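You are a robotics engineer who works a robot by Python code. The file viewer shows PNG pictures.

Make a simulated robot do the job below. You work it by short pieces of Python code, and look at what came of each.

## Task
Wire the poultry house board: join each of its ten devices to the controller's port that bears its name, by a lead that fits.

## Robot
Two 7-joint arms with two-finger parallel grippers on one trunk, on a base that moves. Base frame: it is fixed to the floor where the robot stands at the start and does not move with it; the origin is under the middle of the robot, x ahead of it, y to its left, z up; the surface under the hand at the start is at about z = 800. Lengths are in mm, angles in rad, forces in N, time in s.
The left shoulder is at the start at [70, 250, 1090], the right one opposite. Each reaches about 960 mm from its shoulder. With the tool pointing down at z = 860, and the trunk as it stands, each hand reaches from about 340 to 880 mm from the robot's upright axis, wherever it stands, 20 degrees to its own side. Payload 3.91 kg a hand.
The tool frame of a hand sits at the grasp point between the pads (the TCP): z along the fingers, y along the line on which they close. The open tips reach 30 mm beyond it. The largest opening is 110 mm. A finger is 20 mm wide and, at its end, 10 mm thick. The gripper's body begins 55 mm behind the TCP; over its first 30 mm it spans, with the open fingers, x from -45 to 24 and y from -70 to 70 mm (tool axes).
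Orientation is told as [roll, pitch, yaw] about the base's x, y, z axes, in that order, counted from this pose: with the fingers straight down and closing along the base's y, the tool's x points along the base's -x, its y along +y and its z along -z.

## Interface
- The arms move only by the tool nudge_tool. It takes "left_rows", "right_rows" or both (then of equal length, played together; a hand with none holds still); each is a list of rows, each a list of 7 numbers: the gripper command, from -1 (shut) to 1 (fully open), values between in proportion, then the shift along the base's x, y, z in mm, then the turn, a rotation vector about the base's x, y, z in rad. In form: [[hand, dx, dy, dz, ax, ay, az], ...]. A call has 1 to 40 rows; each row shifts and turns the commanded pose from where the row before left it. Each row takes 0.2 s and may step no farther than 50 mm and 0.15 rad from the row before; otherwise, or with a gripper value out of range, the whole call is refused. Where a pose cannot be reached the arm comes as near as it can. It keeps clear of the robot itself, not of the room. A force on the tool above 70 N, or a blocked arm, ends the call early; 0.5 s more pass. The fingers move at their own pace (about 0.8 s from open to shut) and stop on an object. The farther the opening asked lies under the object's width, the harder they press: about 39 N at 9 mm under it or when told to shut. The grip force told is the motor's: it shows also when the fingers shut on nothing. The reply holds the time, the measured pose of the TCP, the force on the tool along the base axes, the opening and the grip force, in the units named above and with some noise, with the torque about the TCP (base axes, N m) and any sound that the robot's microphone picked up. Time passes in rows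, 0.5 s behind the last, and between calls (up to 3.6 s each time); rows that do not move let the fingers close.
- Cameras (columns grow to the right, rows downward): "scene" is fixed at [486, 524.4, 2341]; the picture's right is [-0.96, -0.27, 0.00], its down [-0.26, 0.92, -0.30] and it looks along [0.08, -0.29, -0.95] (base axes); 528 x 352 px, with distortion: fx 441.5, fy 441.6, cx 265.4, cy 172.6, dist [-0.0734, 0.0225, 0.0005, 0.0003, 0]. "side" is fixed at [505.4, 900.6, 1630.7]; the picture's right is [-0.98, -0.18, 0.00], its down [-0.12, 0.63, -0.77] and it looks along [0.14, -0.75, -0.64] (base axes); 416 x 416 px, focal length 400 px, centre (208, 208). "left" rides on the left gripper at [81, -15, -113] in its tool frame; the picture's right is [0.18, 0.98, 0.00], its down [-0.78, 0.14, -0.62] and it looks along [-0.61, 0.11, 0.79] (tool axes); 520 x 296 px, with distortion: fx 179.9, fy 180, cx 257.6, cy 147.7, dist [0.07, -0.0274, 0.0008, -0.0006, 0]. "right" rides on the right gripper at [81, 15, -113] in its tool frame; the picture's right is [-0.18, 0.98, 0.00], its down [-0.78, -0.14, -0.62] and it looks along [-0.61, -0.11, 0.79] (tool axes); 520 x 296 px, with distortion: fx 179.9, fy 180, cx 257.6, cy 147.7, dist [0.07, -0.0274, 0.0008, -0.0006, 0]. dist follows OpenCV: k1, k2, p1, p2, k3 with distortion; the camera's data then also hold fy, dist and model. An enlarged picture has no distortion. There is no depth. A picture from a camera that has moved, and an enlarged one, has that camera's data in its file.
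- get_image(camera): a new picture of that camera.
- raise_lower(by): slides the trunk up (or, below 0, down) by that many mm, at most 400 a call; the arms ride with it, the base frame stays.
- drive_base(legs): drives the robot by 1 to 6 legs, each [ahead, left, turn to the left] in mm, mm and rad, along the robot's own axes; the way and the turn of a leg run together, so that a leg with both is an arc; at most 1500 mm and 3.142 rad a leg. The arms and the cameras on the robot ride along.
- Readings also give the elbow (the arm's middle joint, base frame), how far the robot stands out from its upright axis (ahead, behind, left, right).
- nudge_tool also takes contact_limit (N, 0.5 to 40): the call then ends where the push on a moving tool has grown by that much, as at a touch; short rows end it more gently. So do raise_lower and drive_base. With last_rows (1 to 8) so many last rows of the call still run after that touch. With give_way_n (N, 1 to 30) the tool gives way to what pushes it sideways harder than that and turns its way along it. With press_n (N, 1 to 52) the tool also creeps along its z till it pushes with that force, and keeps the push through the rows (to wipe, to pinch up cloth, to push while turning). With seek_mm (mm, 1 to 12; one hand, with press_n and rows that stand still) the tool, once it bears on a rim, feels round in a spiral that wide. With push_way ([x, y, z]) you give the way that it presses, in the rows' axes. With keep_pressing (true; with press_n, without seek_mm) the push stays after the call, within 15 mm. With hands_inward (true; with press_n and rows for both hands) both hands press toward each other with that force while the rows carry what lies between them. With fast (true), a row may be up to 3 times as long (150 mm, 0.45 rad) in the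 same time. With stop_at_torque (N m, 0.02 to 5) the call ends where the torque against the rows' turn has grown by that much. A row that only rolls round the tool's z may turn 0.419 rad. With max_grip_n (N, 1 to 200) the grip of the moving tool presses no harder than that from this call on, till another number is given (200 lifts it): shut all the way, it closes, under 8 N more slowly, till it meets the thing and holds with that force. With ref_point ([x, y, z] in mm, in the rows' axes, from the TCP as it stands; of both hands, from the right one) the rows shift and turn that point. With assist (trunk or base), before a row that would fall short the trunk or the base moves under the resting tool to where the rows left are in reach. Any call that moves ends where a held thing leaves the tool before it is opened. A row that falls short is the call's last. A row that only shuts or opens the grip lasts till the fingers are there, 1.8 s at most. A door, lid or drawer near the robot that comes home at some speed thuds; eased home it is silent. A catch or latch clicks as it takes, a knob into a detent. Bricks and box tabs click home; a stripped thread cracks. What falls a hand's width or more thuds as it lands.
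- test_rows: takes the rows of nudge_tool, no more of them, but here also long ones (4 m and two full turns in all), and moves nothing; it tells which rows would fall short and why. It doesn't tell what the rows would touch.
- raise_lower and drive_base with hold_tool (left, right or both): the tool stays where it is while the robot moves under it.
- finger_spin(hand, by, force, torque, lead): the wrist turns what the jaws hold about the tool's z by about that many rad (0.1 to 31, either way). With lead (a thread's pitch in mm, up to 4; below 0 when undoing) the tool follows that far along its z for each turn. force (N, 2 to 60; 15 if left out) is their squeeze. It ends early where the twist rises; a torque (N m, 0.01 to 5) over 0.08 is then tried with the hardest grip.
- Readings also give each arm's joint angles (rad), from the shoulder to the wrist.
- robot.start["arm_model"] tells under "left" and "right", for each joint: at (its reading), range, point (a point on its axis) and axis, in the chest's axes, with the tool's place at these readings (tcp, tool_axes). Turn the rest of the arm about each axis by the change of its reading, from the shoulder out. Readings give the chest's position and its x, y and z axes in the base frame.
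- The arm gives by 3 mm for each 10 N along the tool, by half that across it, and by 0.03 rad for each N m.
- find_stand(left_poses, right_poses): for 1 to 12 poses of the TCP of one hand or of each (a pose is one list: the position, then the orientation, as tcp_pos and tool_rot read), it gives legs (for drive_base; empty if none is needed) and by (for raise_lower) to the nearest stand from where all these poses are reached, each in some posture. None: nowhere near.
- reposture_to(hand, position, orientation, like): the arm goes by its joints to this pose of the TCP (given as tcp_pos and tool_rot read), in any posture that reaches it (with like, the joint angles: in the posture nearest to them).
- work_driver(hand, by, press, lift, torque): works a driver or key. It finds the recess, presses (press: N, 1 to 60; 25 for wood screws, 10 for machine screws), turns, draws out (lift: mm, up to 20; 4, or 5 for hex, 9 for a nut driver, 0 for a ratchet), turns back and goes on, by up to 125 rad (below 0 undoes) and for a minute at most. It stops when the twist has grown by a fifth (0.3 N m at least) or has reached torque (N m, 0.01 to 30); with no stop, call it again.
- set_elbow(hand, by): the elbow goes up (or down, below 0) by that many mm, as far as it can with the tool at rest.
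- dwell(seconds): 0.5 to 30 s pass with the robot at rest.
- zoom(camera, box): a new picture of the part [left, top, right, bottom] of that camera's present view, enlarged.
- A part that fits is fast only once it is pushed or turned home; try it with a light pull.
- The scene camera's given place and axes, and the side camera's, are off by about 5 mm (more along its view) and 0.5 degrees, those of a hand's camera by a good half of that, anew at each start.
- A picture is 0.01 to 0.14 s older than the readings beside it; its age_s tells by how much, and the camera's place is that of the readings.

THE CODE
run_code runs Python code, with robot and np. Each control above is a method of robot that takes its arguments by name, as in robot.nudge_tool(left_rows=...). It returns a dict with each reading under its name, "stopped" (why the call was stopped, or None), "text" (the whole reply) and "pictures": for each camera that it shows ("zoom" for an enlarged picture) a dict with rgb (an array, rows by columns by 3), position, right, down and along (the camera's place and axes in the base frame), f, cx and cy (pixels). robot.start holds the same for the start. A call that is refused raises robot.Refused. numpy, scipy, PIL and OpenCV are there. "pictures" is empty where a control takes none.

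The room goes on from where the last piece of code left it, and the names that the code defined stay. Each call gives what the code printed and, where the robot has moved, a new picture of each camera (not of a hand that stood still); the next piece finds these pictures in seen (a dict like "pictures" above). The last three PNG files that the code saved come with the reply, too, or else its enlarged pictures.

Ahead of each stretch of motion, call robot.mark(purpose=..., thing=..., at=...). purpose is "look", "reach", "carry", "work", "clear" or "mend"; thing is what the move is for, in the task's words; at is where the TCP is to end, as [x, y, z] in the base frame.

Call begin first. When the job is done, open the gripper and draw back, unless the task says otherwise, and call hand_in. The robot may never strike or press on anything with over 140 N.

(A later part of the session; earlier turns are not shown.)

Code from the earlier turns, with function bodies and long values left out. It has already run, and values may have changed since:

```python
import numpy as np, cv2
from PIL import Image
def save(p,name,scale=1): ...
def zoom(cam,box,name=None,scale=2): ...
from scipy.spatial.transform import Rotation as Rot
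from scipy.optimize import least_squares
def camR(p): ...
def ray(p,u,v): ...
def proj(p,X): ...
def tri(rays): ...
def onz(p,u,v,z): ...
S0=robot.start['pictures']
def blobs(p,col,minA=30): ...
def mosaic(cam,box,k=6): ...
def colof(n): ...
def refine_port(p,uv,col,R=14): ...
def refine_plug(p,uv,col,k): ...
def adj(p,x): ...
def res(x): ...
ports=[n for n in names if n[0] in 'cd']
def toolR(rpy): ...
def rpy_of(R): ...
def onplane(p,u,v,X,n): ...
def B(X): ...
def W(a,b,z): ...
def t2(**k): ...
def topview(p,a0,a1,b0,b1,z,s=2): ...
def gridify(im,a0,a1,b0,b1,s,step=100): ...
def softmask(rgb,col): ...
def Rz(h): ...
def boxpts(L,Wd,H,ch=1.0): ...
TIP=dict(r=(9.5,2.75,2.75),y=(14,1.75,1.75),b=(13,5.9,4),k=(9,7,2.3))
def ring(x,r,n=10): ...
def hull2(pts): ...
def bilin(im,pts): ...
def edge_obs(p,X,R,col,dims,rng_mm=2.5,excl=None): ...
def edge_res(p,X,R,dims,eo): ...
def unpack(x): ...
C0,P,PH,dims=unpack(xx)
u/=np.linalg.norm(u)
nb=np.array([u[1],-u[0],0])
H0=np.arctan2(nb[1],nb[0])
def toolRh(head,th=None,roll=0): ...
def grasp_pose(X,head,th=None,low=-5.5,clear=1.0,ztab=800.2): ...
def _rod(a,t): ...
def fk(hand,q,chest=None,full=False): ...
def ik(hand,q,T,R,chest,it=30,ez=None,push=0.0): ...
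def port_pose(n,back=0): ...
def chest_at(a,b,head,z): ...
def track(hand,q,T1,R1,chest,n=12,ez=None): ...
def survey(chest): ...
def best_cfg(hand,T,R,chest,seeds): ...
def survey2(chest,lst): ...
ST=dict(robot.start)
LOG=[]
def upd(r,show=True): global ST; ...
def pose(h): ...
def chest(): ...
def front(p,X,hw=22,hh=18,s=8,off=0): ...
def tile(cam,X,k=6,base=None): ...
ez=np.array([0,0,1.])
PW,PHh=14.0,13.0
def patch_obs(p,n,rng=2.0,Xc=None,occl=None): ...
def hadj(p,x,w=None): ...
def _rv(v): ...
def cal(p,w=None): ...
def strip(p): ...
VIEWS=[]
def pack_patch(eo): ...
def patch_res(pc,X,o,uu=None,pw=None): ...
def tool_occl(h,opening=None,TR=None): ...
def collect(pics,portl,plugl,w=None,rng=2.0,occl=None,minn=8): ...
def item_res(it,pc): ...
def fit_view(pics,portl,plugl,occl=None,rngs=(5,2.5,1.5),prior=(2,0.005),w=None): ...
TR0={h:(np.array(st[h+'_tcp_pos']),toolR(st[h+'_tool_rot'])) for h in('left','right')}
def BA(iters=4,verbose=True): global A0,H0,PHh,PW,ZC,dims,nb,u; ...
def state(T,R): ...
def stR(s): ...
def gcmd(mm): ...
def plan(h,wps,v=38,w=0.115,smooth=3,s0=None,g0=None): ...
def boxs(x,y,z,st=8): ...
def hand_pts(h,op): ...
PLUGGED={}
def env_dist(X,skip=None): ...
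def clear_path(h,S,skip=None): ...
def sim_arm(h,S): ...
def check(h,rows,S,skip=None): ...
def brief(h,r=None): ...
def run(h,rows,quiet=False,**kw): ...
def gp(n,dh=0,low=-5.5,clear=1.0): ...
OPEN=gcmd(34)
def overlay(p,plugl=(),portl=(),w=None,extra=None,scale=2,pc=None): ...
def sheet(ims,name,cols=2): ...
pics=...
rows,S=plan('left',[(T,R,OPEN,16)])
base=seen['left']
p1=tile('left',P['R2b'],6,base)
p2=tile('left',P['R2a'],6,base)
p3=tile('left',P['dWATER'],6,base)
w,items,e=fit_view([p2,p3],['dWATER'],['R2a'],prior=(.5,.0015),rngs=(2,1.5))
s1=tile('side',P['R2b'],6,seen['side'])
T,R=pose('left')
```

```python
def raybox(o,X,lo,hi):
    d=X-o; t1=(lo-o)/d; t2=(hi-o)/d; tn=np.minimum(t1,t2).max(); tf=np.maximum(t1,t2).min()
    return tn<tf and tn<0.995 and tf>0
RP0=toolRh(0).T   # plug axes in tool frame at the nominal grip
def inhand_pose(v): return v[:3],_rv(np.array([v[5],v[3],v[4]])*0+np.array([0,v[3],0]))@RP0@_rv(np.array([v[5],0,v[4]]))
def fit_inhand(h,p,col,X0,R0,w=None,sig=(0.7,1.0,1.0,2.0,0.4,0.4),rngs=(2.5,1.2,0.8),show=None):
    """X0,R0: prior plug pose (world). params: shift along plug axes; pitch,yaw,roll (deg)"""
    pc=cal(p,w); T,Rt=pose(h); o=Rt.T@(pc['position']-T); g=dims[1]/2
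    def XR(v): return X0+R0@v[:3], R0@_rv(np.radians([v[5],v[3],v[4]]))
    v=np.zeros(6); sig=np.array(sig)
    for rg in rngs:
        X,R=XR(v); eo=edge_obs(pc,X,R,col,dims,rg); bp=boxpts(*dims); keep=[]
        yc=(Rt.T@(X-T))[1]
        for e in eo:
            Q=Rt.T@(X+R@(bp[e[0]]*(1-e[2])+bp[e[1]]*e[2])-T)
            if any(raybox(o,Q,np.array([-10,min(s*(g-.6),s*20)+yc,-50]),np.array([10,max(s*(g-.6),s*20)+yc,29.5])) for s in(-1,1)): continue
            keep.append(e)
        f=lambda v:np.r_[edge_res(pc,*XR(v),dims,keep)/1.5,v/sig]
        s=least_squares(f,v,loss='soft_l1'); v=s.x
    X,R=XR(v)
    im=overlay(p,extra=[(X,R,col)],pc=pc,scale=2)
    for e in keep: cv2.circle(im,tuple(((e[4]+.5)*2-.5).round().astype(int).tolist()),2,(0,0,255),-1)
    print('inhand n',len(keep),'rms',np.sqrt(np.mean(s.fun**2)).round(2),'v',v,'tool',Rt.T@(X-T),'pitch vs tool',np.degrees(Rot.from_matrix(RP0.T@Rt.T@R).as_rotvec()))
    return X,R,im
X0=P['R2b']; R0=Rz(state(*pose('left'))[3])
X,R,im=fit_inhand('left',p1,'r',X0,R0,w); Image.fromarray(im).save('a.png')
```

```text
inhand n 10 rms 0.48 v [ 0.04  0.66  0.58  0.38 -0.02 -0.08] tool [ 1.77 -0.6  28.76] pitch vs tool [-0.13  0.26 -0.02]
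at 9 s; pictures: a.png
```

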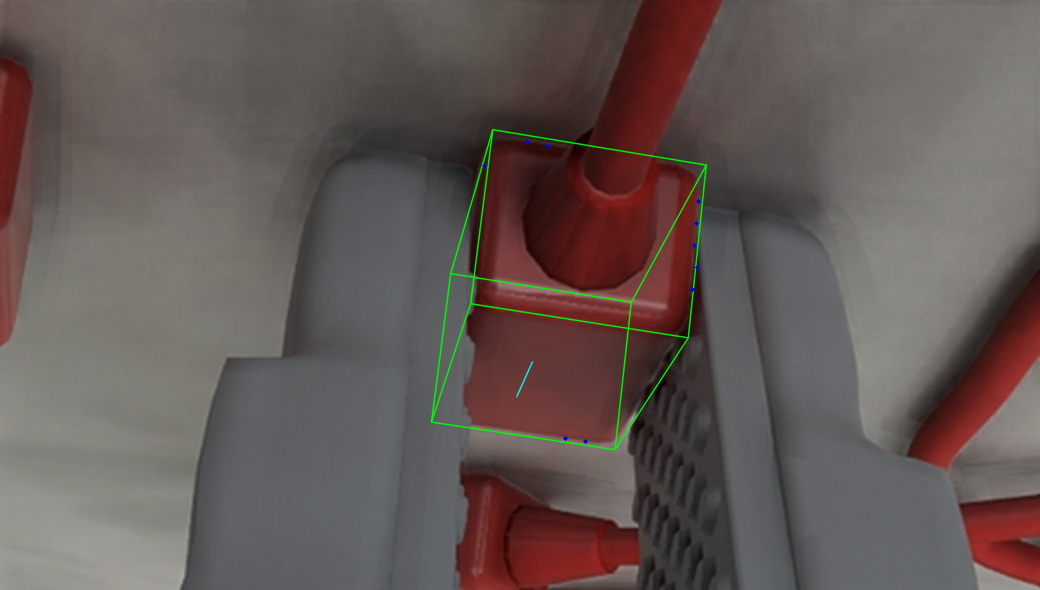

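```python
def chroma(rgb,col):
    f=rgb.astype(np.float32); r,g,b=f[...,0],f[...,1],f[...,2]; s=f.sum(-1)+30
    return {'r':(r-(g+b)/2)/s/0.36,'y':((r+g)/2-b)/s/0.33,'b':(b-(r+g)/2)/s/0.26,'k':(150-f.mean(-1))/100}[col]
def edge_obs2(p,X,R,col,rng_mm):
    bp=boxpts(*dims); L=dims[0]
    uv=proj(p,X+bp@R.T); poly,idx=hull2(uv); c=poly.mean(0); pxmm=p['f']/((X-p['position'])@camR(p)[:,2])
    sm=cv2.GaussianBlur(chroma(p['rgb'],col),(0,0),1.0)
    op=[hull2(proj(p,X+np.vstack([ring(-L/2,4.5),ring(-L/2-10,3.0),ring(-L/2-25,3.2)])@R.T))[0].astype(np.float32)]
    out=[]; ts=np.arange(-rng_mm*pxmm,rng_mm*pxmm,0.5)
    for i in range(len(poly)):
        j=(i+1)%len(poly); e=poly[j]-poly[i]; ln=np.linalg.norm(e)
        if np.linalg.norm(bp[idx[i]]-bp[idx[j]])<4 or ln<3: continue
        nn=np.array([e[1],-e[0]])/ln; nn*=np.sign(nn@((poly[i]+poly[j])/2-c))
        for s in np.linspace(.1,.9,max(2,int(ln/pxmm/0.7))):
            q=poly[i]+s*e
            if any(cv2.pointPolygonTest(o,(float(q[0]),float(q[1])),True)>-1 for o in op): continue
            if not(3<q[0]<p['rgb'].shape[1]-3 and 3<q[1]<p['rgb'].shape[0]-3): continue
            v=bilin(sm,q+ts[:,None]*nn); g=-(v[2:]-v[:-2]); m=np.argmax(g)
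            if m==0 or m==len(g)-1 or g[m]<0.035: continue
            den=g[m-1]-2*g[m]+g[m+1]; t=ts[m+1]+0.5*(0.5*(g[m-1]-g[m+1])/den if den<0 else 0)
            out.append((idx[i],idx[j],s,nn,q+t*nn,pxmm))
    return out
def fit_inhand(h,p,col,X0,R0,w=None,sig=(0.7,1.0,1.0,2.0,0.4,0.4),rngs=(2.0,1.0,0.7)):
    pc=cal(p,w); T,Rt=pose(h); o=Rt.T@(pc['position']-T); g=dims[1]/2
    def XR(v): return X0+R0@v[:3], R0@_rv(np.radians([v[5],v[3],v[4]]))
    v=np.zeros(6); sig=np.array(sig)
    for rg in rngs:
        X,R=XR(v); eo=edge_obs2(pc,X,R,col,rg); bp=boxpts(*dims); keep=[]
        yc=(Rt.T@(X-T))[1]
        for e in eo:
            Q=Rt.T@(X+R@(bp[e[0]]*(1-e[2])+bp[e[1]]*e[2])-T)
            sn=np.sign(o[1])
            if raybox(o,Q,np.array([-10,min(sn*(g-.5),sn*20)+yc,-50]),np.array([10,max(sn*(g-.5),sn*20)+yc,29.5])): continue
            keep.append(e)
        f=lambda v:np.r_[edge_res(pc,*XR(v),dims,keep)/1.5,v/sig]
        s=least_squares(f,v,loss='soft_l1'); v=s.x
    X,R=XR(v)
    im=overlay(p,extra=[(X,R,col)],pc=pc,scale=2)
    for e in keep: cv2.circle(im,tuple(((e[4]+.5)*2-.5).round().astype(int).tolist()),2,(255,255,255),-1)
    print('inhand n',len(keep),'rms',np.sqrt(np.mean(s.fun**2)).round(2),'v',v,'tool',Rt.T@(X-T),'rot vs nominal',np.degrees(Rot.from_matrix(RP0.T@Rt.T@R).as_rotvec()))
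    return X,R,im
X,R,im=fit_inhand('left',p1,'r',X0,R0,w); Image.fromarray(im).save('a.png')
HELD={}
def set_held(h,X,R,col,w=None):
    # pose of the plug in the tool frame as the readings give it (the view's own correction taken out)
    T,Rt=pose(h)
    if w is not None: X=X-w[:3]
    HELD[h]=dict(x=Rt.T@(X-T),R=Rt.T@R,col=col)
def held_world(h):
    T,Rt=pose(h); return T+Rt@HELD[h]['x'],Rt@HELD[h]['R']
def tool_for(h,X,R):
    Rt=R@HELD[h]['R'].T; return X-Rt@HELD[h]['x'],Rt
def at_port(h,n,gap,db=0,dz=0):
    """gap: from the plug body's front to the face"""
    return tool_for(h,P[n]-nb*(dims[0]/2+gap)+u*db+ez*dz,Rz(H0))
set_held('left',X,R,'r',w)
T,R=pose('left'); Tp,Rp=at_port('left','cDOSER',50)
rows,S=plan('left',[(T+[0,0,70],R,-1,25),(Tp-nb*35+ez*15+u*30,toolRh(H0+np.radians(5)),-1),(Tp,Rp,-1,22)],v=32,w=.11)
check('left',rows,S)
robot.mark(purpose='carry',thing='red lead to the controller DOSER port',at=at_port('left','cDOSER',0)[0].tolist())
r=run('left',rows)
```

```text
inhand n 43 rms 0.67 v [ 0.33  0.63  0.46  0.28  0.1  -0.02] tool [ 1.63 -0.62 29.03] rot vs nominal [-0.06  0.16  0.1 ]
20 rows; every row is in reach
{'f_table': (0.4, 0), 'f_face': (54.3, 20), 'f_knob': (60.0, 8), 'f_plugged': (999.0, 0), 'b_table': (22.1, 0), 'b_face': (56.3, 0), 'b_knob': (31.8, 0), 'b_plugged': (999.0, 0)}
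{'q': array([ 1.83,  0.27, -2.04,  1.7 ,  1.01, -1.1 ,  1.67]), 'margin': np.float64(0.33), 'elbow_min': 1142, 'err': np.float64(0.0), 'elbow': array([ 460.,  505., 1179.])}
t=14.0 stop=None tcp(board)=[682.81 179.28 885.9 ] head=-0.18 roll=0.22 tilt=39.88 F=[-0.21 -0.37 -0.5 ] tq=[ 0.    0.02 -0.01] w=13.9 gf=39.4
   q=[1.822, 0.269, -2.026, 1.709, 1.005, -1.119, 1.674] el=[ 462.21  507.18 1180.2 ]
   !! ["left joints allow a turn about the tool's z of: [4.887, -2.618]"]
at 14 s; pictures: scene, left, side, a.png
```

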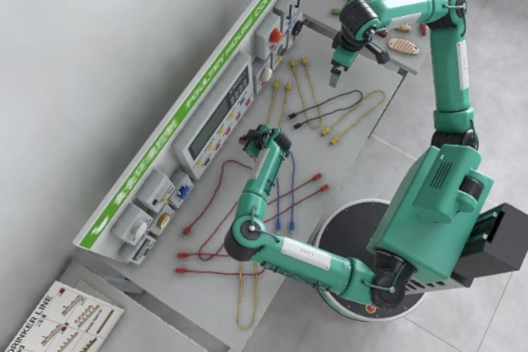

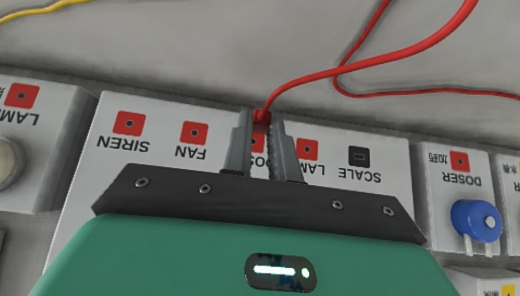

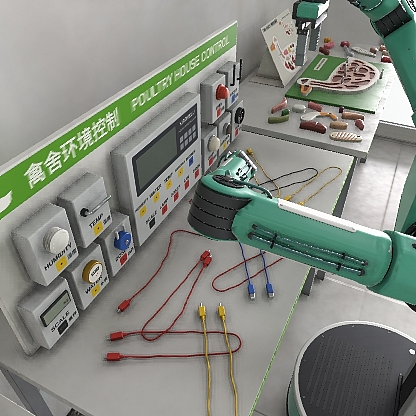

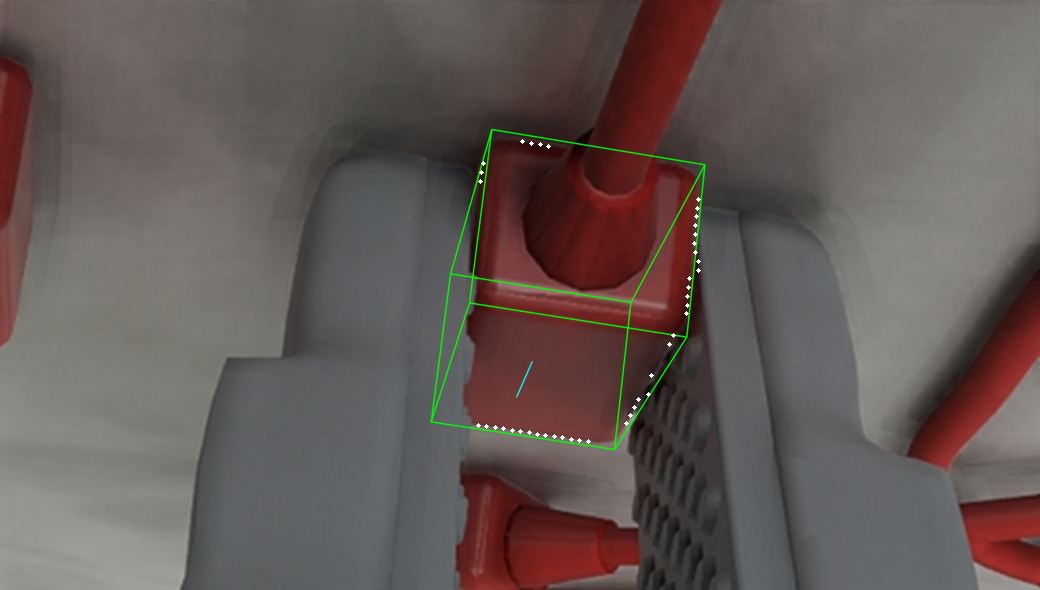

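```python
def visible_ports(h,base,oc,maxd=420):
    out=[]; pc=dict(base)
    for n in ports:
        if n in PLUGGED: continue
        d=P[n]-pc['position']
        if d@camR(pc)[:,2]<40 or np.linalg.norm(d)>maxd: continue
        c=proj(pc,P[n]); q=d@camR(pc)
        if abs(q[0]/q[2])>1.35 or abs(q[1]/q[2])>.8: continue
        if 12<c[0]<508 and 12<c[1]<284 and not oc(pc,P[n]): out.append((np.linalg.norm(d),n))
    return [n for _,n in sorted(out)]
def look_port(h,n,add=True,maxn=5):
    base=robot.get_image(camera=h)['pictures'][h]; oc=tool_occl(h)
    vp=[m for m in visible_ports(h,base,lambda p,Q:False) if m!=n]
    T,R=pose(h)
    def hid(m):
        o=R.T@(base['position']-T); Q=R.T@(P[m]-T)
        return raybox(o,Q,np.array([-26,-60,-130]),np.array([26,60,-54])) or raybox(o,Q,np.array([-11,-22,-60]),np.array([11,22,31]))
    vp=[m for m in vp if not hid(m)][:maxn]
    X,Rp=held_world(h)
    pics=[tile(h,np.array([X,P[n]]),6,base)]+[tile(h,P[m],6,base) for m in vp]
    def oc2(p,Q):
        o=R.T@(p['position']-T); Q=R.T@(Q-T)
        return raybox(o,Q,np.array([-26,-60,-130]),np.array([26,60,-53])) or raybox(o,Q,np.array([-12,-24,-60]),np.array([12,24,33]))
    w,items,e=fit_view(pics[1:],vp,[],occl=oc2,prior=(.5,.0015),rngs=(2.5,1.5))
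    print('view',w[:3],w[3:]*1e3,[(i[2],len(i[3]['k'])) for i in items],e)
    if add and items: VIEWS.append(dict(cam=h,items=items,w=w)); BA(2); w=VIEWS[-1]['w']
    return pics,vp,w
pics,vp,w=look_port('left','cDOSER')
X,R=held_world('left'); X,R,im=fit_inhand('left',pics[0],'r',X+w[:3],R,w)
sheet([im,overlay(pics[0],portl=['cDOSER'],w=w)]+[overlay(p,portl=[m],w=w) for p,m in zip(pics[1:3],vp)],'a.png')
print(B(X),B(P['cDOSER']))
```

```text
view [-0.49  0.72  0.32] [-1.32 -1.12  1.39] [('cFAN', 28), ('cLAMP', 18), ('cSIREN', 28), ('cLAMP', 11), ('cSCALE', 28), ('dLAMP', 28)] 0.5676017471757477
rms 0.191 H0 -15.924 A0 765.05 +- 0.57 rows [ 851.43 1011.74  864.51  934.61] zc 805.86 +- [1.16] dims [27.43 14.38 12.14] pw [14. 13.] b(cDOSER) [178.81] [0.64]
left [-2.28 -0.34  6.29] [ 0.59 -1.14 -2.04] sd [0.41 0.93 0.51] [0.8  0.98 0.87]
right [ 0.29 -1.   -1.26] [ 1.19 -7.3  -2.47] sd [0.7  0.75 0.71] [0.93 1.02 1.13]
w last [array([ 0.17,  0.57, -0.34, -1.14, -0.18,  0.47]), array([ 0.01,  0.21, -0.17, -0.25, -0.65, -0.58]), array([-0.03,  0.21,  0.2 , -0.99, -0.35,  0.99])]
inhand n 32 rms 0.72 v [ 0.25 -1.19  0.79 -0.49  0.1   0.  ] tool [ 0.49 -1.7  28.16] rot vs nominal [-0.06 -0.33  0.2 ]
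[700.42 177.84 863.96] [765.05 178.81 864.51]
at 14 s; pictures: none, as the robot has not moved
```

View /workdir/runs/start0/a.png

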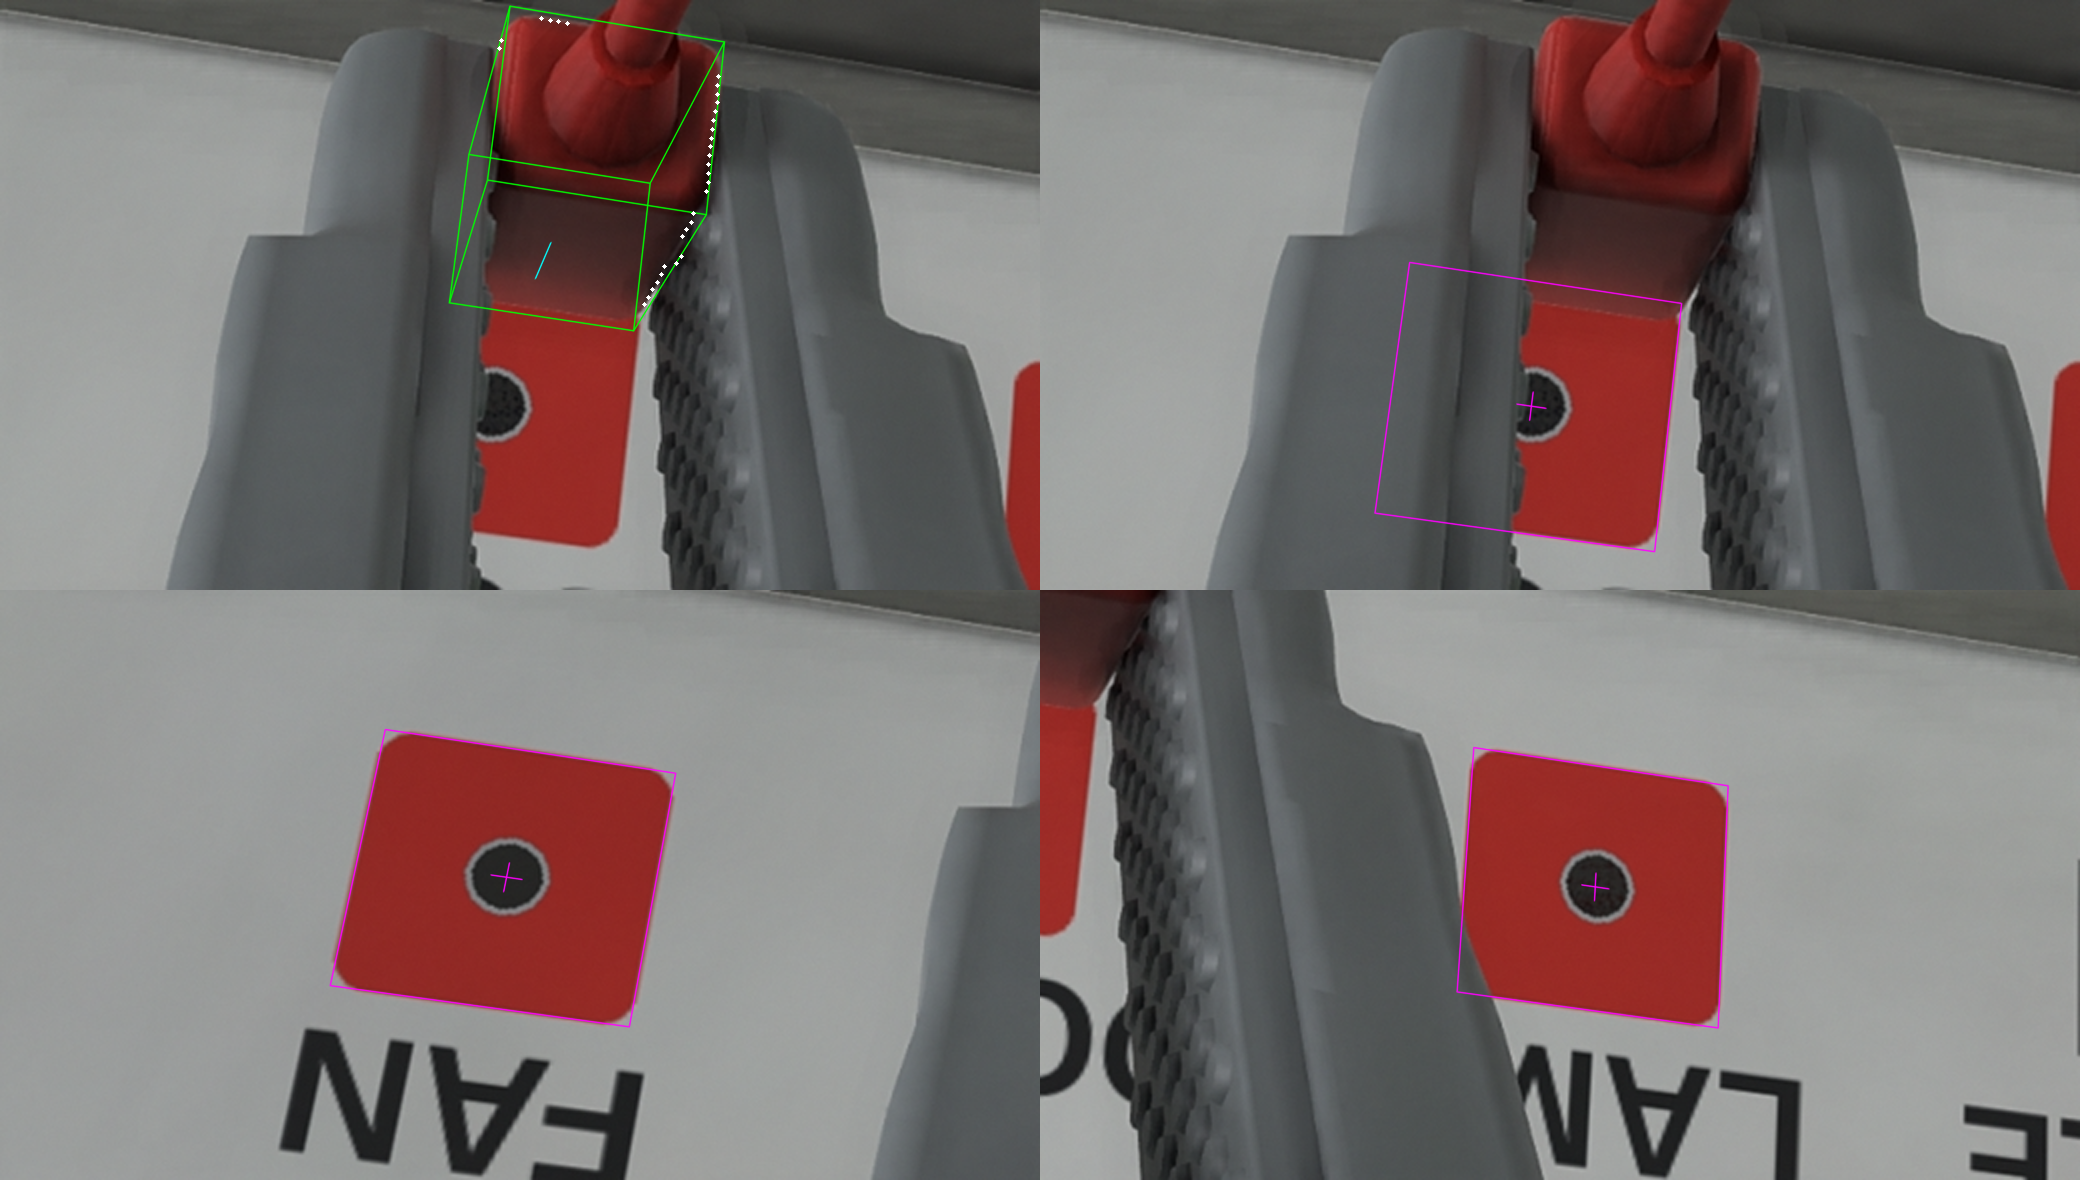

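```python
def tool_from_cam(p):
    h=p['cam']; Rm,tm=MOUNT[h]; Rt=camR(p)@Rm.T; return np.array(p['position'])-Rt@tm,Rt
MOUNT={}
for h in('left','right'):
    T,R=TR0[h]; MOUNT[h]=(R.T@camR(S0[h]),R.T@(S0[h]['position']-T)); print(MOUNT[h][1])
print(tool_from_cam(pics[0])[0],pose('left')[0],rpy_of(tool_from_cam(pics[0])[1])*1e3,ST['left_tool_rot'])
print('in camera-derived tool frame:',tool_from_cam(pics[0])[1].T@(X-w[:3]-tool_from_cam(pics[0])[0]))
set_held('left',X,R,'r') if False else None
Xh,Rh,_=fit_inhand('left',pics[0],'r',*held_world('left'),w,sig=(.3,1,1,1,.3,.3))
set_held('left',Xh,Rh,'r')
Tp,Rp=at_port('left','cDOSER',12.5)
rows,S=plan('left',[(Tp,Rp,-1,12)]); r=run('left',rows)
print('plug by readings',B(held_world('left')[0]))
```

```text
[  80.83  -15.22 -113.22]
[  81.74   13.92 -113.24]
[706.61 -15.69 884.5 ] [705.8 -14.7 885.9] [   4.12 -693.14 -282.99] [0.005, -0.696, -0.284]
in camera-derived tool frame: [ 0.39 -1.16 26.63]
inhand n 31 rms 0.49 v [ 0.07 -1.03  0.94 -0.09  0.05  0.01] tool [ 0.59 -1.75 28.14] rot vs nominal [-0.06  0.07  0.15]
t=15.7 stop=None tcp(board)=[721.75 180.24 887.  ] head=0.02 roll=-0.04 tilt=39.82 F=[-0.05  0.92 -0.4 ] tq=[-0.03  0.04  0.  ] w=13.9 gf=39.0
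   q=[1.805, 0.248, -2.035, 1.583, 1.037, -1.052, 1.59] el=[ 466.09  500.79 1174.4 ]
   !! ["left joints allow a turn about the tool's z of: [4.712, -2.618]"]
plug by readings [739.32 178.48 865.01]
at 16 s; pictures: scene, left, side
```

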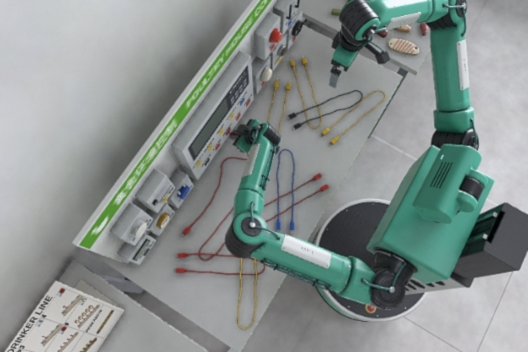

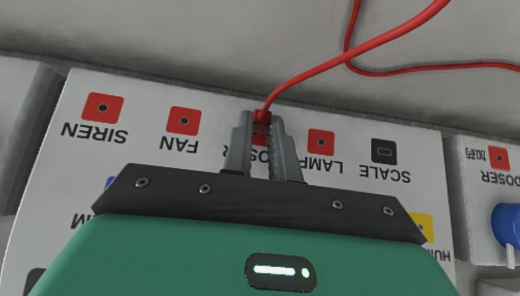

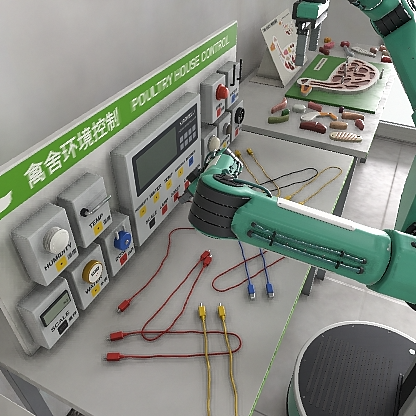

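```python
print(r['pictures'].keys())
T,R=pose('left')
for p in list(r['pictures'].values())+[seen['left'],robot.get_image(camera='left')['pictures']['left']]:
    print(p['position'],R.T@(p['position']-T),p.get('age_s'))
print(robot.get_image(camera='left'))  if False else None
pics,vp,w=look_port('left','cDOSER')
Xh,Rh,im=fit_inhand('left',pics[0],'r',*held_world('left'),w,sig=(.3,1,1,1,.3,.3))
print('plug',B(Xh),'tip',B(Xh+Rh[:,0]*(13.7+9.5)),'port',B(P['cDOSER']),'rot',np.degrees(Rot.from_matrix(Rz(H0).T@Rh).as_rotvec()))
s1=tile('scene',P['cDOSER'],6,seen['scene']); s2=tile('side',P['cDOSER'],6,seen['side'])
sheet([im[:,200:900],overlay(s1,extra=[(Xh,Rh,'r')],portl=['cDOSER']),overlay(s2,extra=[(Xh,Rh,'r')],portl=['cDOSER'],scale=1.7)[:,:700]],'a.png',3) if False else None
Image.fromarray(im).save('a.png'); Image.fromarray(overlay(s1,extra=[(Xh,Rh,'r')],portl=['cDOSER'])).save('b.png'); Image.fromarray(overlay(s2,extra=[(Xh,Rh,'r')],portl=['cDOSER'])).save('c.png')
```

```text
dict_keys([])
[610.9  -2.7 919.2] [  81.96  -15.21 -110.25] 0.022
[610.9  -2.7 919.2] [  81.96  -15.21 -110.25] 0.022
view [ 0.11  0.54 -0.05] [ 0.46 -0.83 -1.39] [('cFAN', 28), ('cLAMP', 28), ('cSIREN', 28), ('cSCALE', 28), ('dDOSER', 28)] 0.3997362453913065
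rms 0.194 H0 -15.941 A0 764.89 +- 0.5 rows [ 851.21 1011.59  864.32  934.43] zc 805.65 +- [1.1] dims [27.44 14.39 12.14] pw [14.03 13.02] b(cDOSER) [178.8] [0.6]
left [-2.15 -0.52  6.18] [ 0.65 -1.71 -1.69] sd [0.37 0.9  0.45] [0.78 0.91 0.73]
right [ 0.1  -1.2  -1.45] [ 1.26 -7.51 -2.25] sd [0.64 0.69 0.66] [0.93 0.99 1.08]
w last [array([ 0.02,  0.21, -0.17, -0.28, -0.67, -0.3 ]), array([-0.07,  0.07,  0.2 , -1.22, -0.15,  0.96]), array([ 0.08,  0.24,  0.  ,  0.37, -0.31, -0.95])]
inhand n 42 rms 0.78 v [ 0.03  0.47 -1.53 -0.79  0.11  0.04] tool [ 1.55 -1.28 29.34] rot vs nominal [-0.02 -0.72  0.26]
plug [739.29 179.17 863.48] tip [762.49 179.29 863.7 ] port [764.89 178.8  864.32] rot [-0.06 -0.54  0.29]
at 16 s; pictures: a.png, b.png, c.png
```

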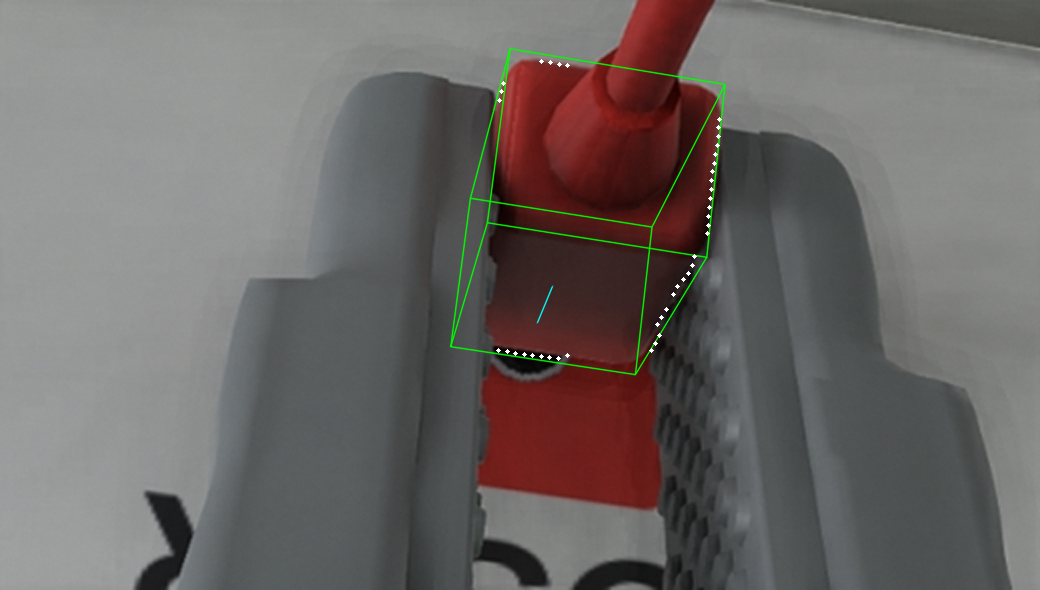

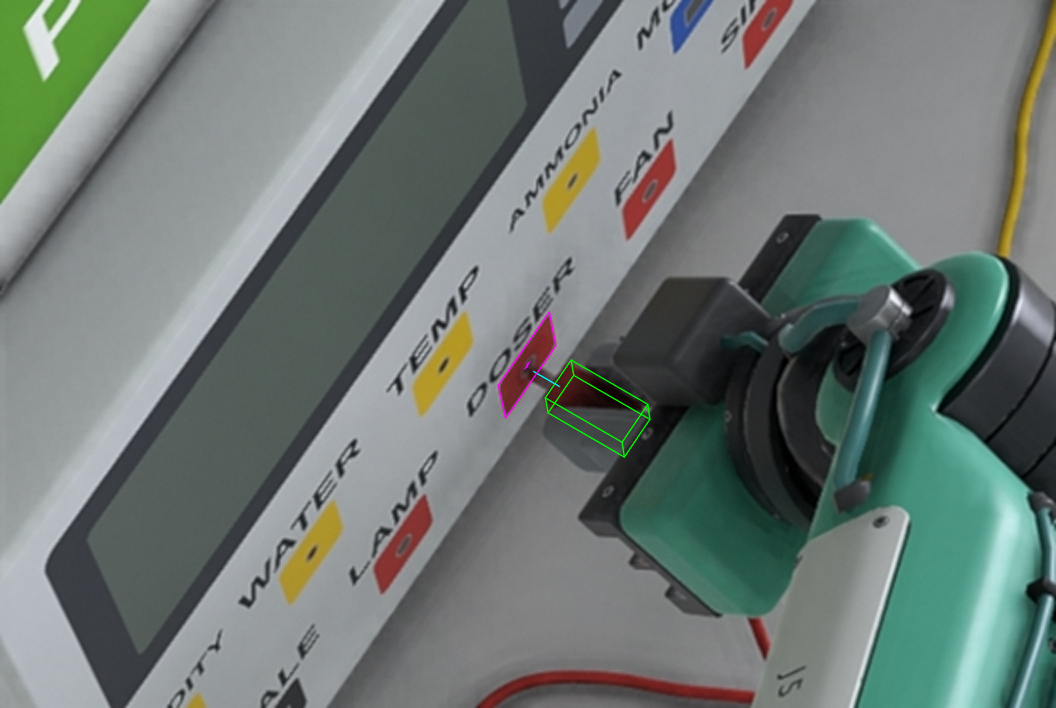

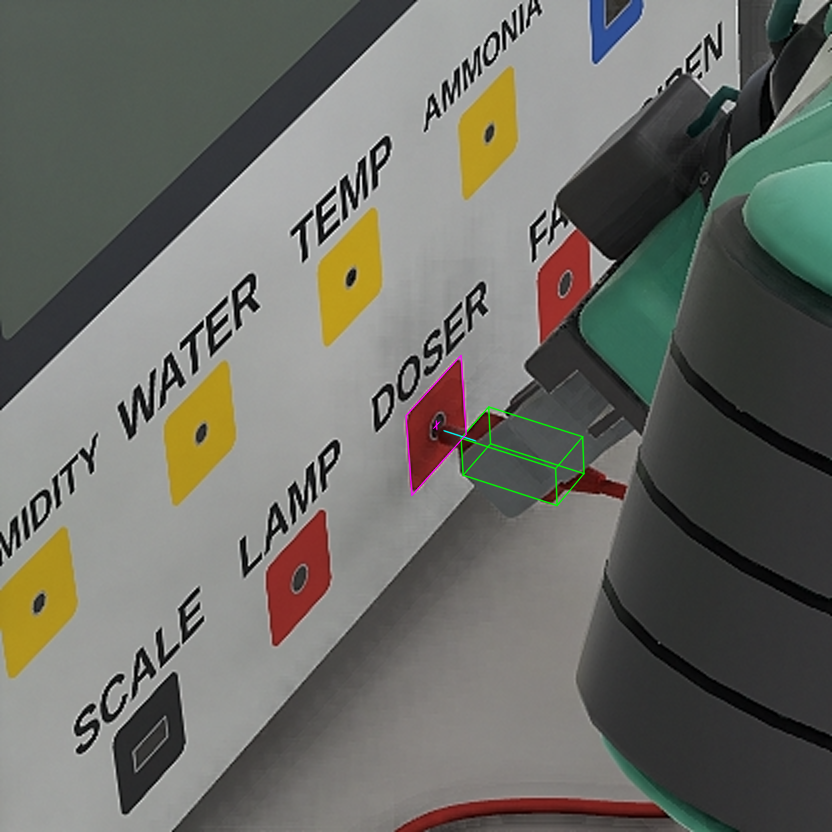

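```python
vs=[v for v in VIEWS if v['cam']=='left']
lg=[robot.start,LOG[0],LOG[1],LOG[-2],LOG[-1]]
for v,l in list(zip(vs,lg))+[({'items':[(p1,)]},LOG[-3])]:
    p=v['items'][0][0]; T=np.array(l['left_tcp_pos']);R=toolR(l['left_tool_rot'])
    print(l['time_s'],R.T@(p['position']-T),1e3*Rot.from_matrix(R.T@camR(p)@MOUNT['left'][0].T).as_rotvec(), R.T@(fk('left',l['left_joint angles'],(np.array(l['chest position']),np.array(l['chest axes']).T))[0]-T))
print([ (l['right_tcp_pos'],l['right_tool_rot']) for l in LOG])
print([ l['chest position'] for l in LOG])
```

```text
0.0 [  80.83  -15.22 -113.22] [0. 0. 0.] [ 5.27  0.03 -3.08]
2.1 [  81.78  -13.79 -111.24] [ 1.64  1.32 -1.63] [ 3.64  0.77 -1.34]
7.0 [  82.74  -15.44 -110.75] [-2.37  1.53 -1.29] [-0.65  2.22 -1.2 ]
14.0 [  80.58  -15.99 -111.71] [ 0.24  2.87 -0.76] [-0.5  -1.28 -4.8 ]
15.7 [  81.96  -15.21 -110.25] [ 1.98 -2.23 -1.41] [ 1.17  0.54 -2.25]
9.2 [  82.02  -15.19 -112.58] [-0.34  1.73 -0.74] [ 0.86  4.14 -2.36]
[([452.9, -146.8, 1302.2], [0.0, 0.001, -0.28]), ([453.2, -146.5, 1302.2], [0.0, 0.001, -0.28]), ([452.7, -146.7, 1302.3], [0.0, 0.001, -0.28]), ([452.9, -146.8, 1302.2], [0.0, 0.001, -0.28]), ([451.0, -148.8, 1302.3], [0.0, 0.001, -0.28]), ([451.1, -148.9, 1302.2], [0.002, 0.001, -0.28])]
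[[60.5, 158.9, 1089.9], [60.9, 157.9, 1087.5], [58.5, 158.0, 1087.8], [58.5, 157.9, 1087.7], [59.9, 156.8, 1089.8], [60.4, 157.2, 1090.0]]
at 16 s; pictures: none, as the robot has not moved
```

```python
def cam_rel(pc,X,R): Rc=camR(pc); return Rc.T@(X-pc['position']),Rc.T@R
def cam_abs(pc,rel): Rc=camR(pc); return pc['position']+Rc@rel[0],Rc@rel[1]
_pose=pose
def pose(h,_p=_pose): return _p(h)
# the fit made on the table (best edges), kept relative to the camera
STs=dict(ST); ST.update(LOG[-3])
Xt,Rt_,_=fit_inhand('left',p1,'r',P['R2b'],Rz(state(*pose('left'))[3]),None)
relT=cam_rel(cal(p1),Xt,Rt_); ST.update(STs)
pc=cal(pics[0],w); print('rel table',relT[0],'rel now',cam_rel(pc,Xh,Rh)[0])
Xa,Ra=cam_abs(pc,relT); print('plug',B(Xa),'tip',B(Xa+Ra[:,0]*23.2),'port',B(P['cDOSER']),np.degrees(Rot.from_matrix(Rz(H0).T@Ra).as_rotvec()))
tip=(Xa+Ra[:,0]*23.2+Xh+Rh[:,0]*23.2)/2; d=P['cDOSER']-tip; d-=nb*(d@nb); print(B(d))
robot.mark(purpose='work',thing='red plug into the controller DOSER port',at=(pose('left')[0]+d+nb*12).tolist())
rows=[[-1,*(d+nb*0.5),0,0,0]]+[[-1,*(nb*1.5),0,0,0]]*9
r=run('left',[[float(a) for a in q] for q in rows],contact_limit=8)
```

```text
inhand n 43 rms 0.68 v [ 0.36  0.63  1.29  0.27  0.07 -0.02] tool [ 1.6  -0.86 28.58] rot vs nominal [-0.06  0.15  0.07]
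rel table [  2.18 -21.58 155.41] rel now [  2.03 -21.3  154.  ]
plug [740.58 179.42 862.88] tip [763.78 179.42 862.84] port [764.89 178.8  864.32] [-0.21  0.09 -0.01]
[-0.   -0.56  1.05]
t=17.7 stop=stopped in row 8 (left hand): the force on the tool changed by as much as was asked; the commanded pose now lies on the row's line, as far along as the tool got tcp(board)=[727.27 180.59 887.1 ] head=0.03 roll=-0.04 tilt=39.82 F=[-1.29  0.88 -0.5 ] tq=[-0.01 -0.02  0.  ] w=13.9 gf=39.0
   q=[1.799, 0.244, -2.028, 1.564, 1.044, -1.051, 1.573] el=[ 465.46  500.8  1170.6 ]
   !! ["left joints allow a turn about the tool's z of: [4.712, -2.618]", "stopped in row 8 (left hand): the force on the tool changed by as much as was asked; the commanded pose now lies on the row's line, as far along as the tool got"]
at 18 s; pictures: scene, left, side
```

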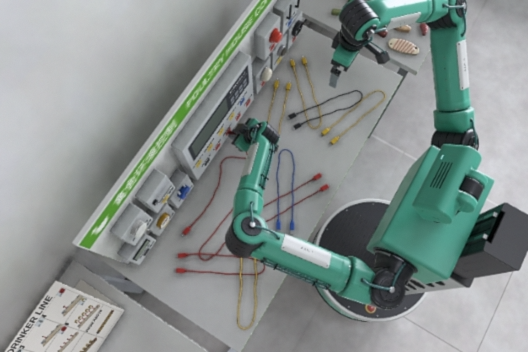

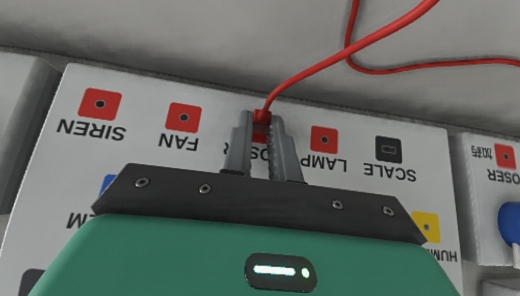

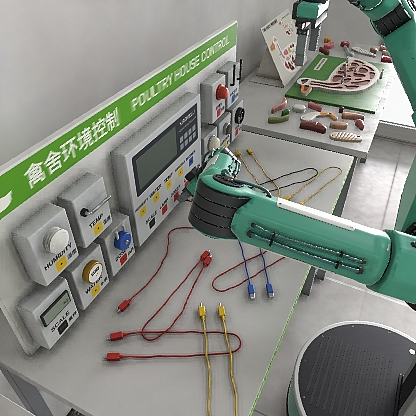

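```python
def status(h,n,rel,add=False,fix=('side','scene')):
    pics,vp,w=look_port(h,n,add=add,maxn=3); pc=cal(pics[0],w); X0,R0=cam_abs(pc,rel); col=colof(n)
    X,R,im=fit_inhand(h,pics[0],col,X0,R0,w,sig=(1.0,.5,.7,1.5,.3,.3))
    for nm,(a,b) in(('rigid',(X0,R0)),('fit',(X,R))):
        fr=a+b[:,0]*dims[0]/2; tp=fr+b[:,0]*TIP[col][0]
        print(nm,'front-port',B(fr-P[n]),'tip-port',B(tp-P[n]),'rot',np.degrees(Rot.from_matrix(Rz(H0).T@b).as_rotvec()))
    ims=[im[:,230:830]]
    for c in fix:
        s=tile(c,P[n],6); o=overlay(s,extra=[(X0,R0,col)],portl=[n],scale=3); q=(proj(cal(s),P[n]-nb*12)*3).astype(int)
        o2=overlay(s,scale=3); sl=(slice(max(q[1]-147,0),q[1]+148),slice(max(q[0]-250,0),q[0]+250))
        ims.append(np.vstack([o[sl],o2[sl]]))
    Hm=max(i.shape[0] for i in ims)
    Image.fromarray(np.hstack([np.pad(i,((0,Hm-i.shape[0]),(0,0),(0,0))) for i in ims])).save('a.png')
    return X0,R0,X,R,pc
_=status('left','cDOSER',relT)
```

```text
view [ 0.6  -0.27 -2.23] [-1.16  0.85 -0.53] [('cFAN', 28), ('cLAMP', 28), ('cSIREN', 28)] 0.5329126363015898
inhand n 35 rms 0.96 v [ 0.22 -0.05  0.73 -5.77  0.08  0.06] tool [-0.14 -1.93 28.86] rot vs nominal [-0.11 -5.81  0.06]
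rigid front-port [-5.53 -0.09 -0.06] tip-port [ 3.97 -0.09 -0.08] rot [-0.22  0.15 -0.  ]
fit front-port [-5.37 -0.11  2.06] tip-port [ 4.08 -0.1   2.99] rot [-0.16 -5.63  0.09]
at 18 s; pictures: a.png
```

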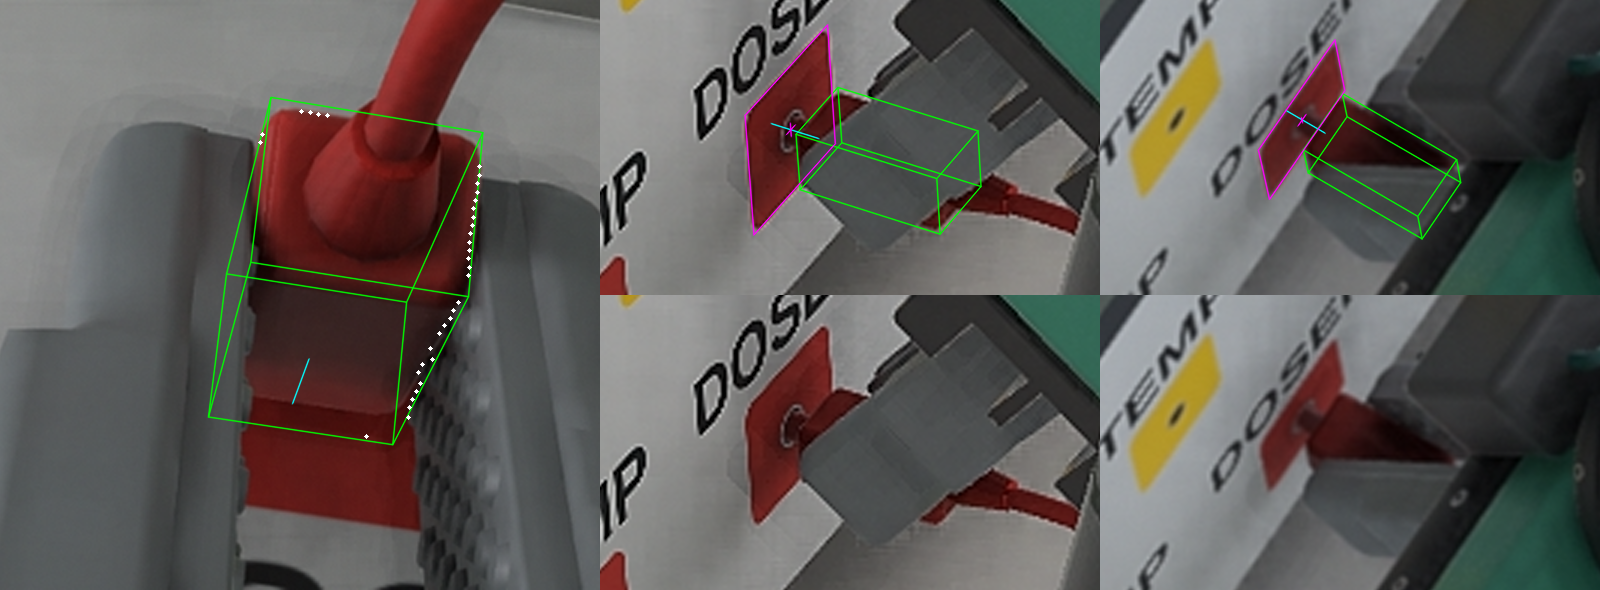

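```python
r=run('left',[[-1,0,0,0,0,0,0]]*6,press_n=20,push_way=nb.tolist())
_=status('left','cDOSER',relT)
```

```text
t=19.0 stop=None tcp(board)=[731.76 179.06 887.7 ] head=-0.22 roll=0.00 tilt=39.25 F=[-17.64   2.03   2.6 ] tq=[0.06 0.26 0.  ] w=13.9 gf=38.7
   q=[1.791, 0.237, -2.021, 1.531, 1.066, -1.044, 1.536] el=[ 469.92  496.46 1169.9 ]
   !! ["left joints allow a turn about the tool's z of: [4.712, -2.618]", 'heard: snap']
view [-0.23 -1.12 -1.39] [-0.26  0.87 -0.62] [('cFAN', 28), ('cLAMP', 28), ('cSIREN', 28)] 0.42900736819039464
inhand n 34 rms 0.9 v [ 0.39 -0.04  0.58 -5.36  0.01  0.08] tool [-0.6  -0.29 29.67] rot vs nominal [-0.03 -5.36  0.18]
rigid front-port [-0.57 -0.06  0.04] tip-port [ 8.93 -0.07 -0.09] rot [-0.12  0.76 -0.05]
fit front-port [-0.21 -0.1   1.89] tip-port [ 9.26 -0.11  2.65] rot [-0.04 -4.6  -0.04]
at 19 s; pictures: scene, left, side, a.png
```

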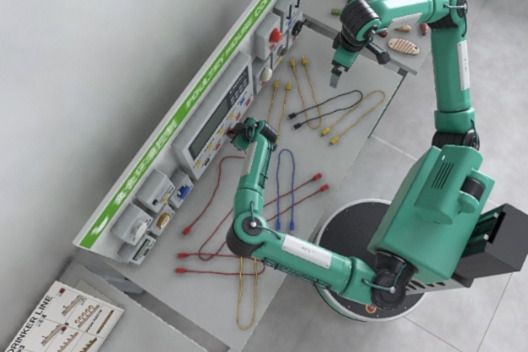

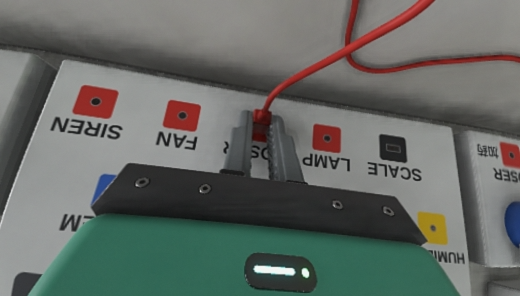

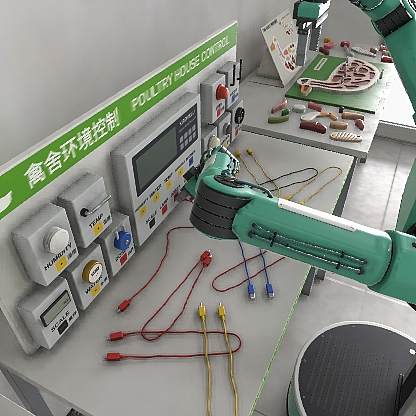

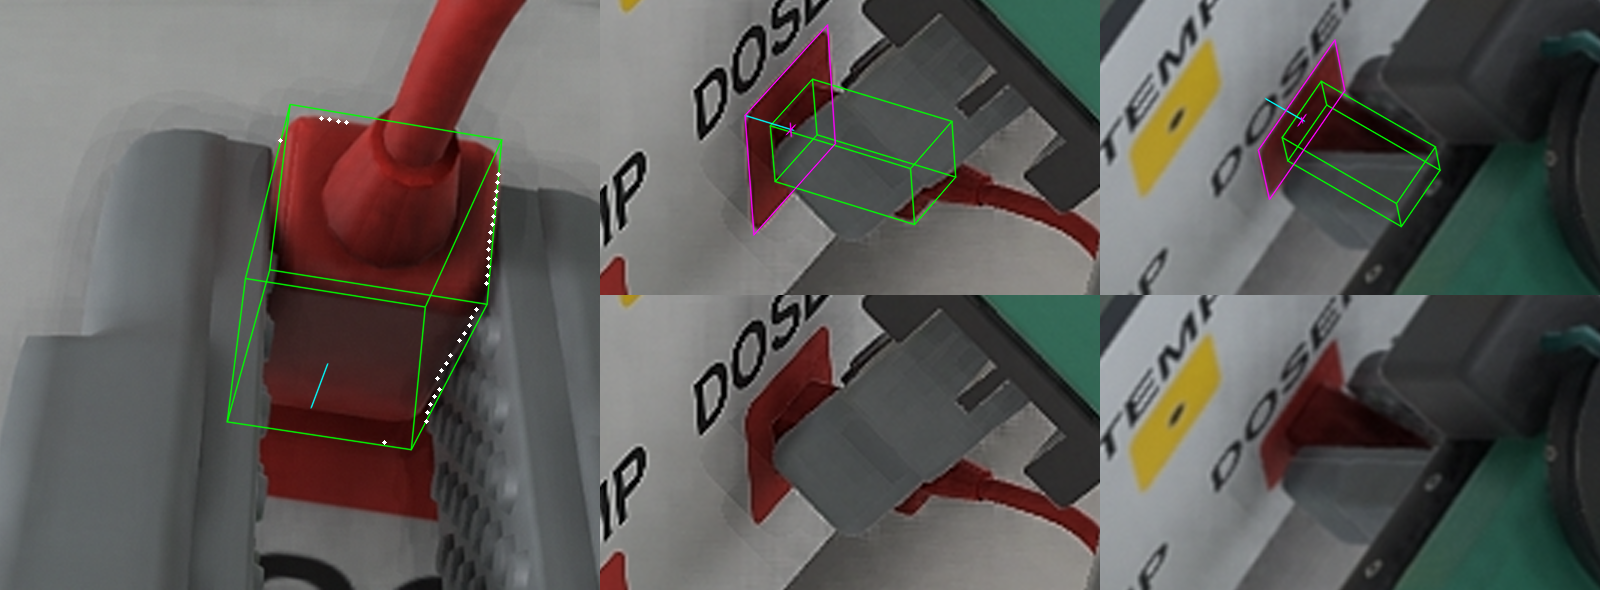

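```python
def rowv(g,d): return [float(g),*map(float,d),0.,0.,0.]
r=run('left',[rowv(-1,-nb*0.8)]*2+[rowv(-1,0*nb)]*2)
```

```text
t=19.9 stop=None tcp(board)=[731.79 178.97 887.7 ] head=-0.14 roll=-0.04 tilt=39.25 F=[-15.97   2.4    3.  ] tq=[0.08 0.23 0.03] w=13.9 gf=39.0
   q=[1.789, 0.239, -2.019, 1.531, 1.065, -1.045, 1.538] el=[ 465.26  496.37 1170.3 ]
   !! ["left joints allow a turn about the tool's z of: [4.712, -2.618]"]
at 20 s; pictures: scene, side
```

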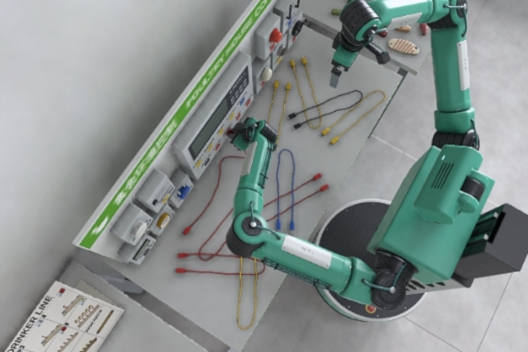

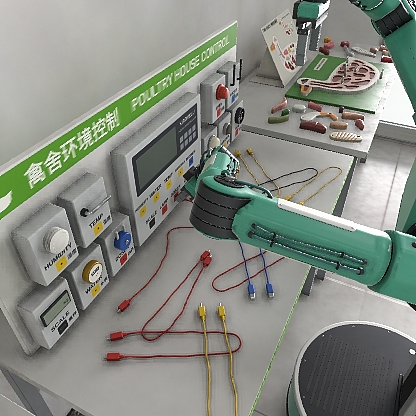

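```python
r=run('left',[rowv(-1,-nb*1.5)]*4+[rowv(-1,0*nb)]*2)
print(ST['chest position'],ST['robot x, y, heading'],[l['chest position'] for l in LOG[-5:]])
```

```text
t=21.2 stop=None tcp(board)=[731.44 179.08 887.4 ] head=-0.19 roll=-0.18 tilt=39.88 F=[-1.39  0.12  2.8 ] tq=[-0.02  0.03 -0.05] w=13.9 gf=39.3
   q=[1.789, 0.243, -2.019, 1.545, 1.044, -1.049, 1.555] el=[ 464.14  495.95 1166.9 ]
   !! ["left joints allow a turn about the tool's z of: [4.712, -2.618]"]
[60.3, 157.8, 1091.7] [56.3, 159.4, -0.275] [[60.4, 157.2, 1090.0], [60.3, 157.3, 1090.0], [57.4, 158.7, 1092.1], [57.6, 158.7, 1092.0], [60.3, 157.8, 1091.7]]
at 21 s; pictures: scene, side
```

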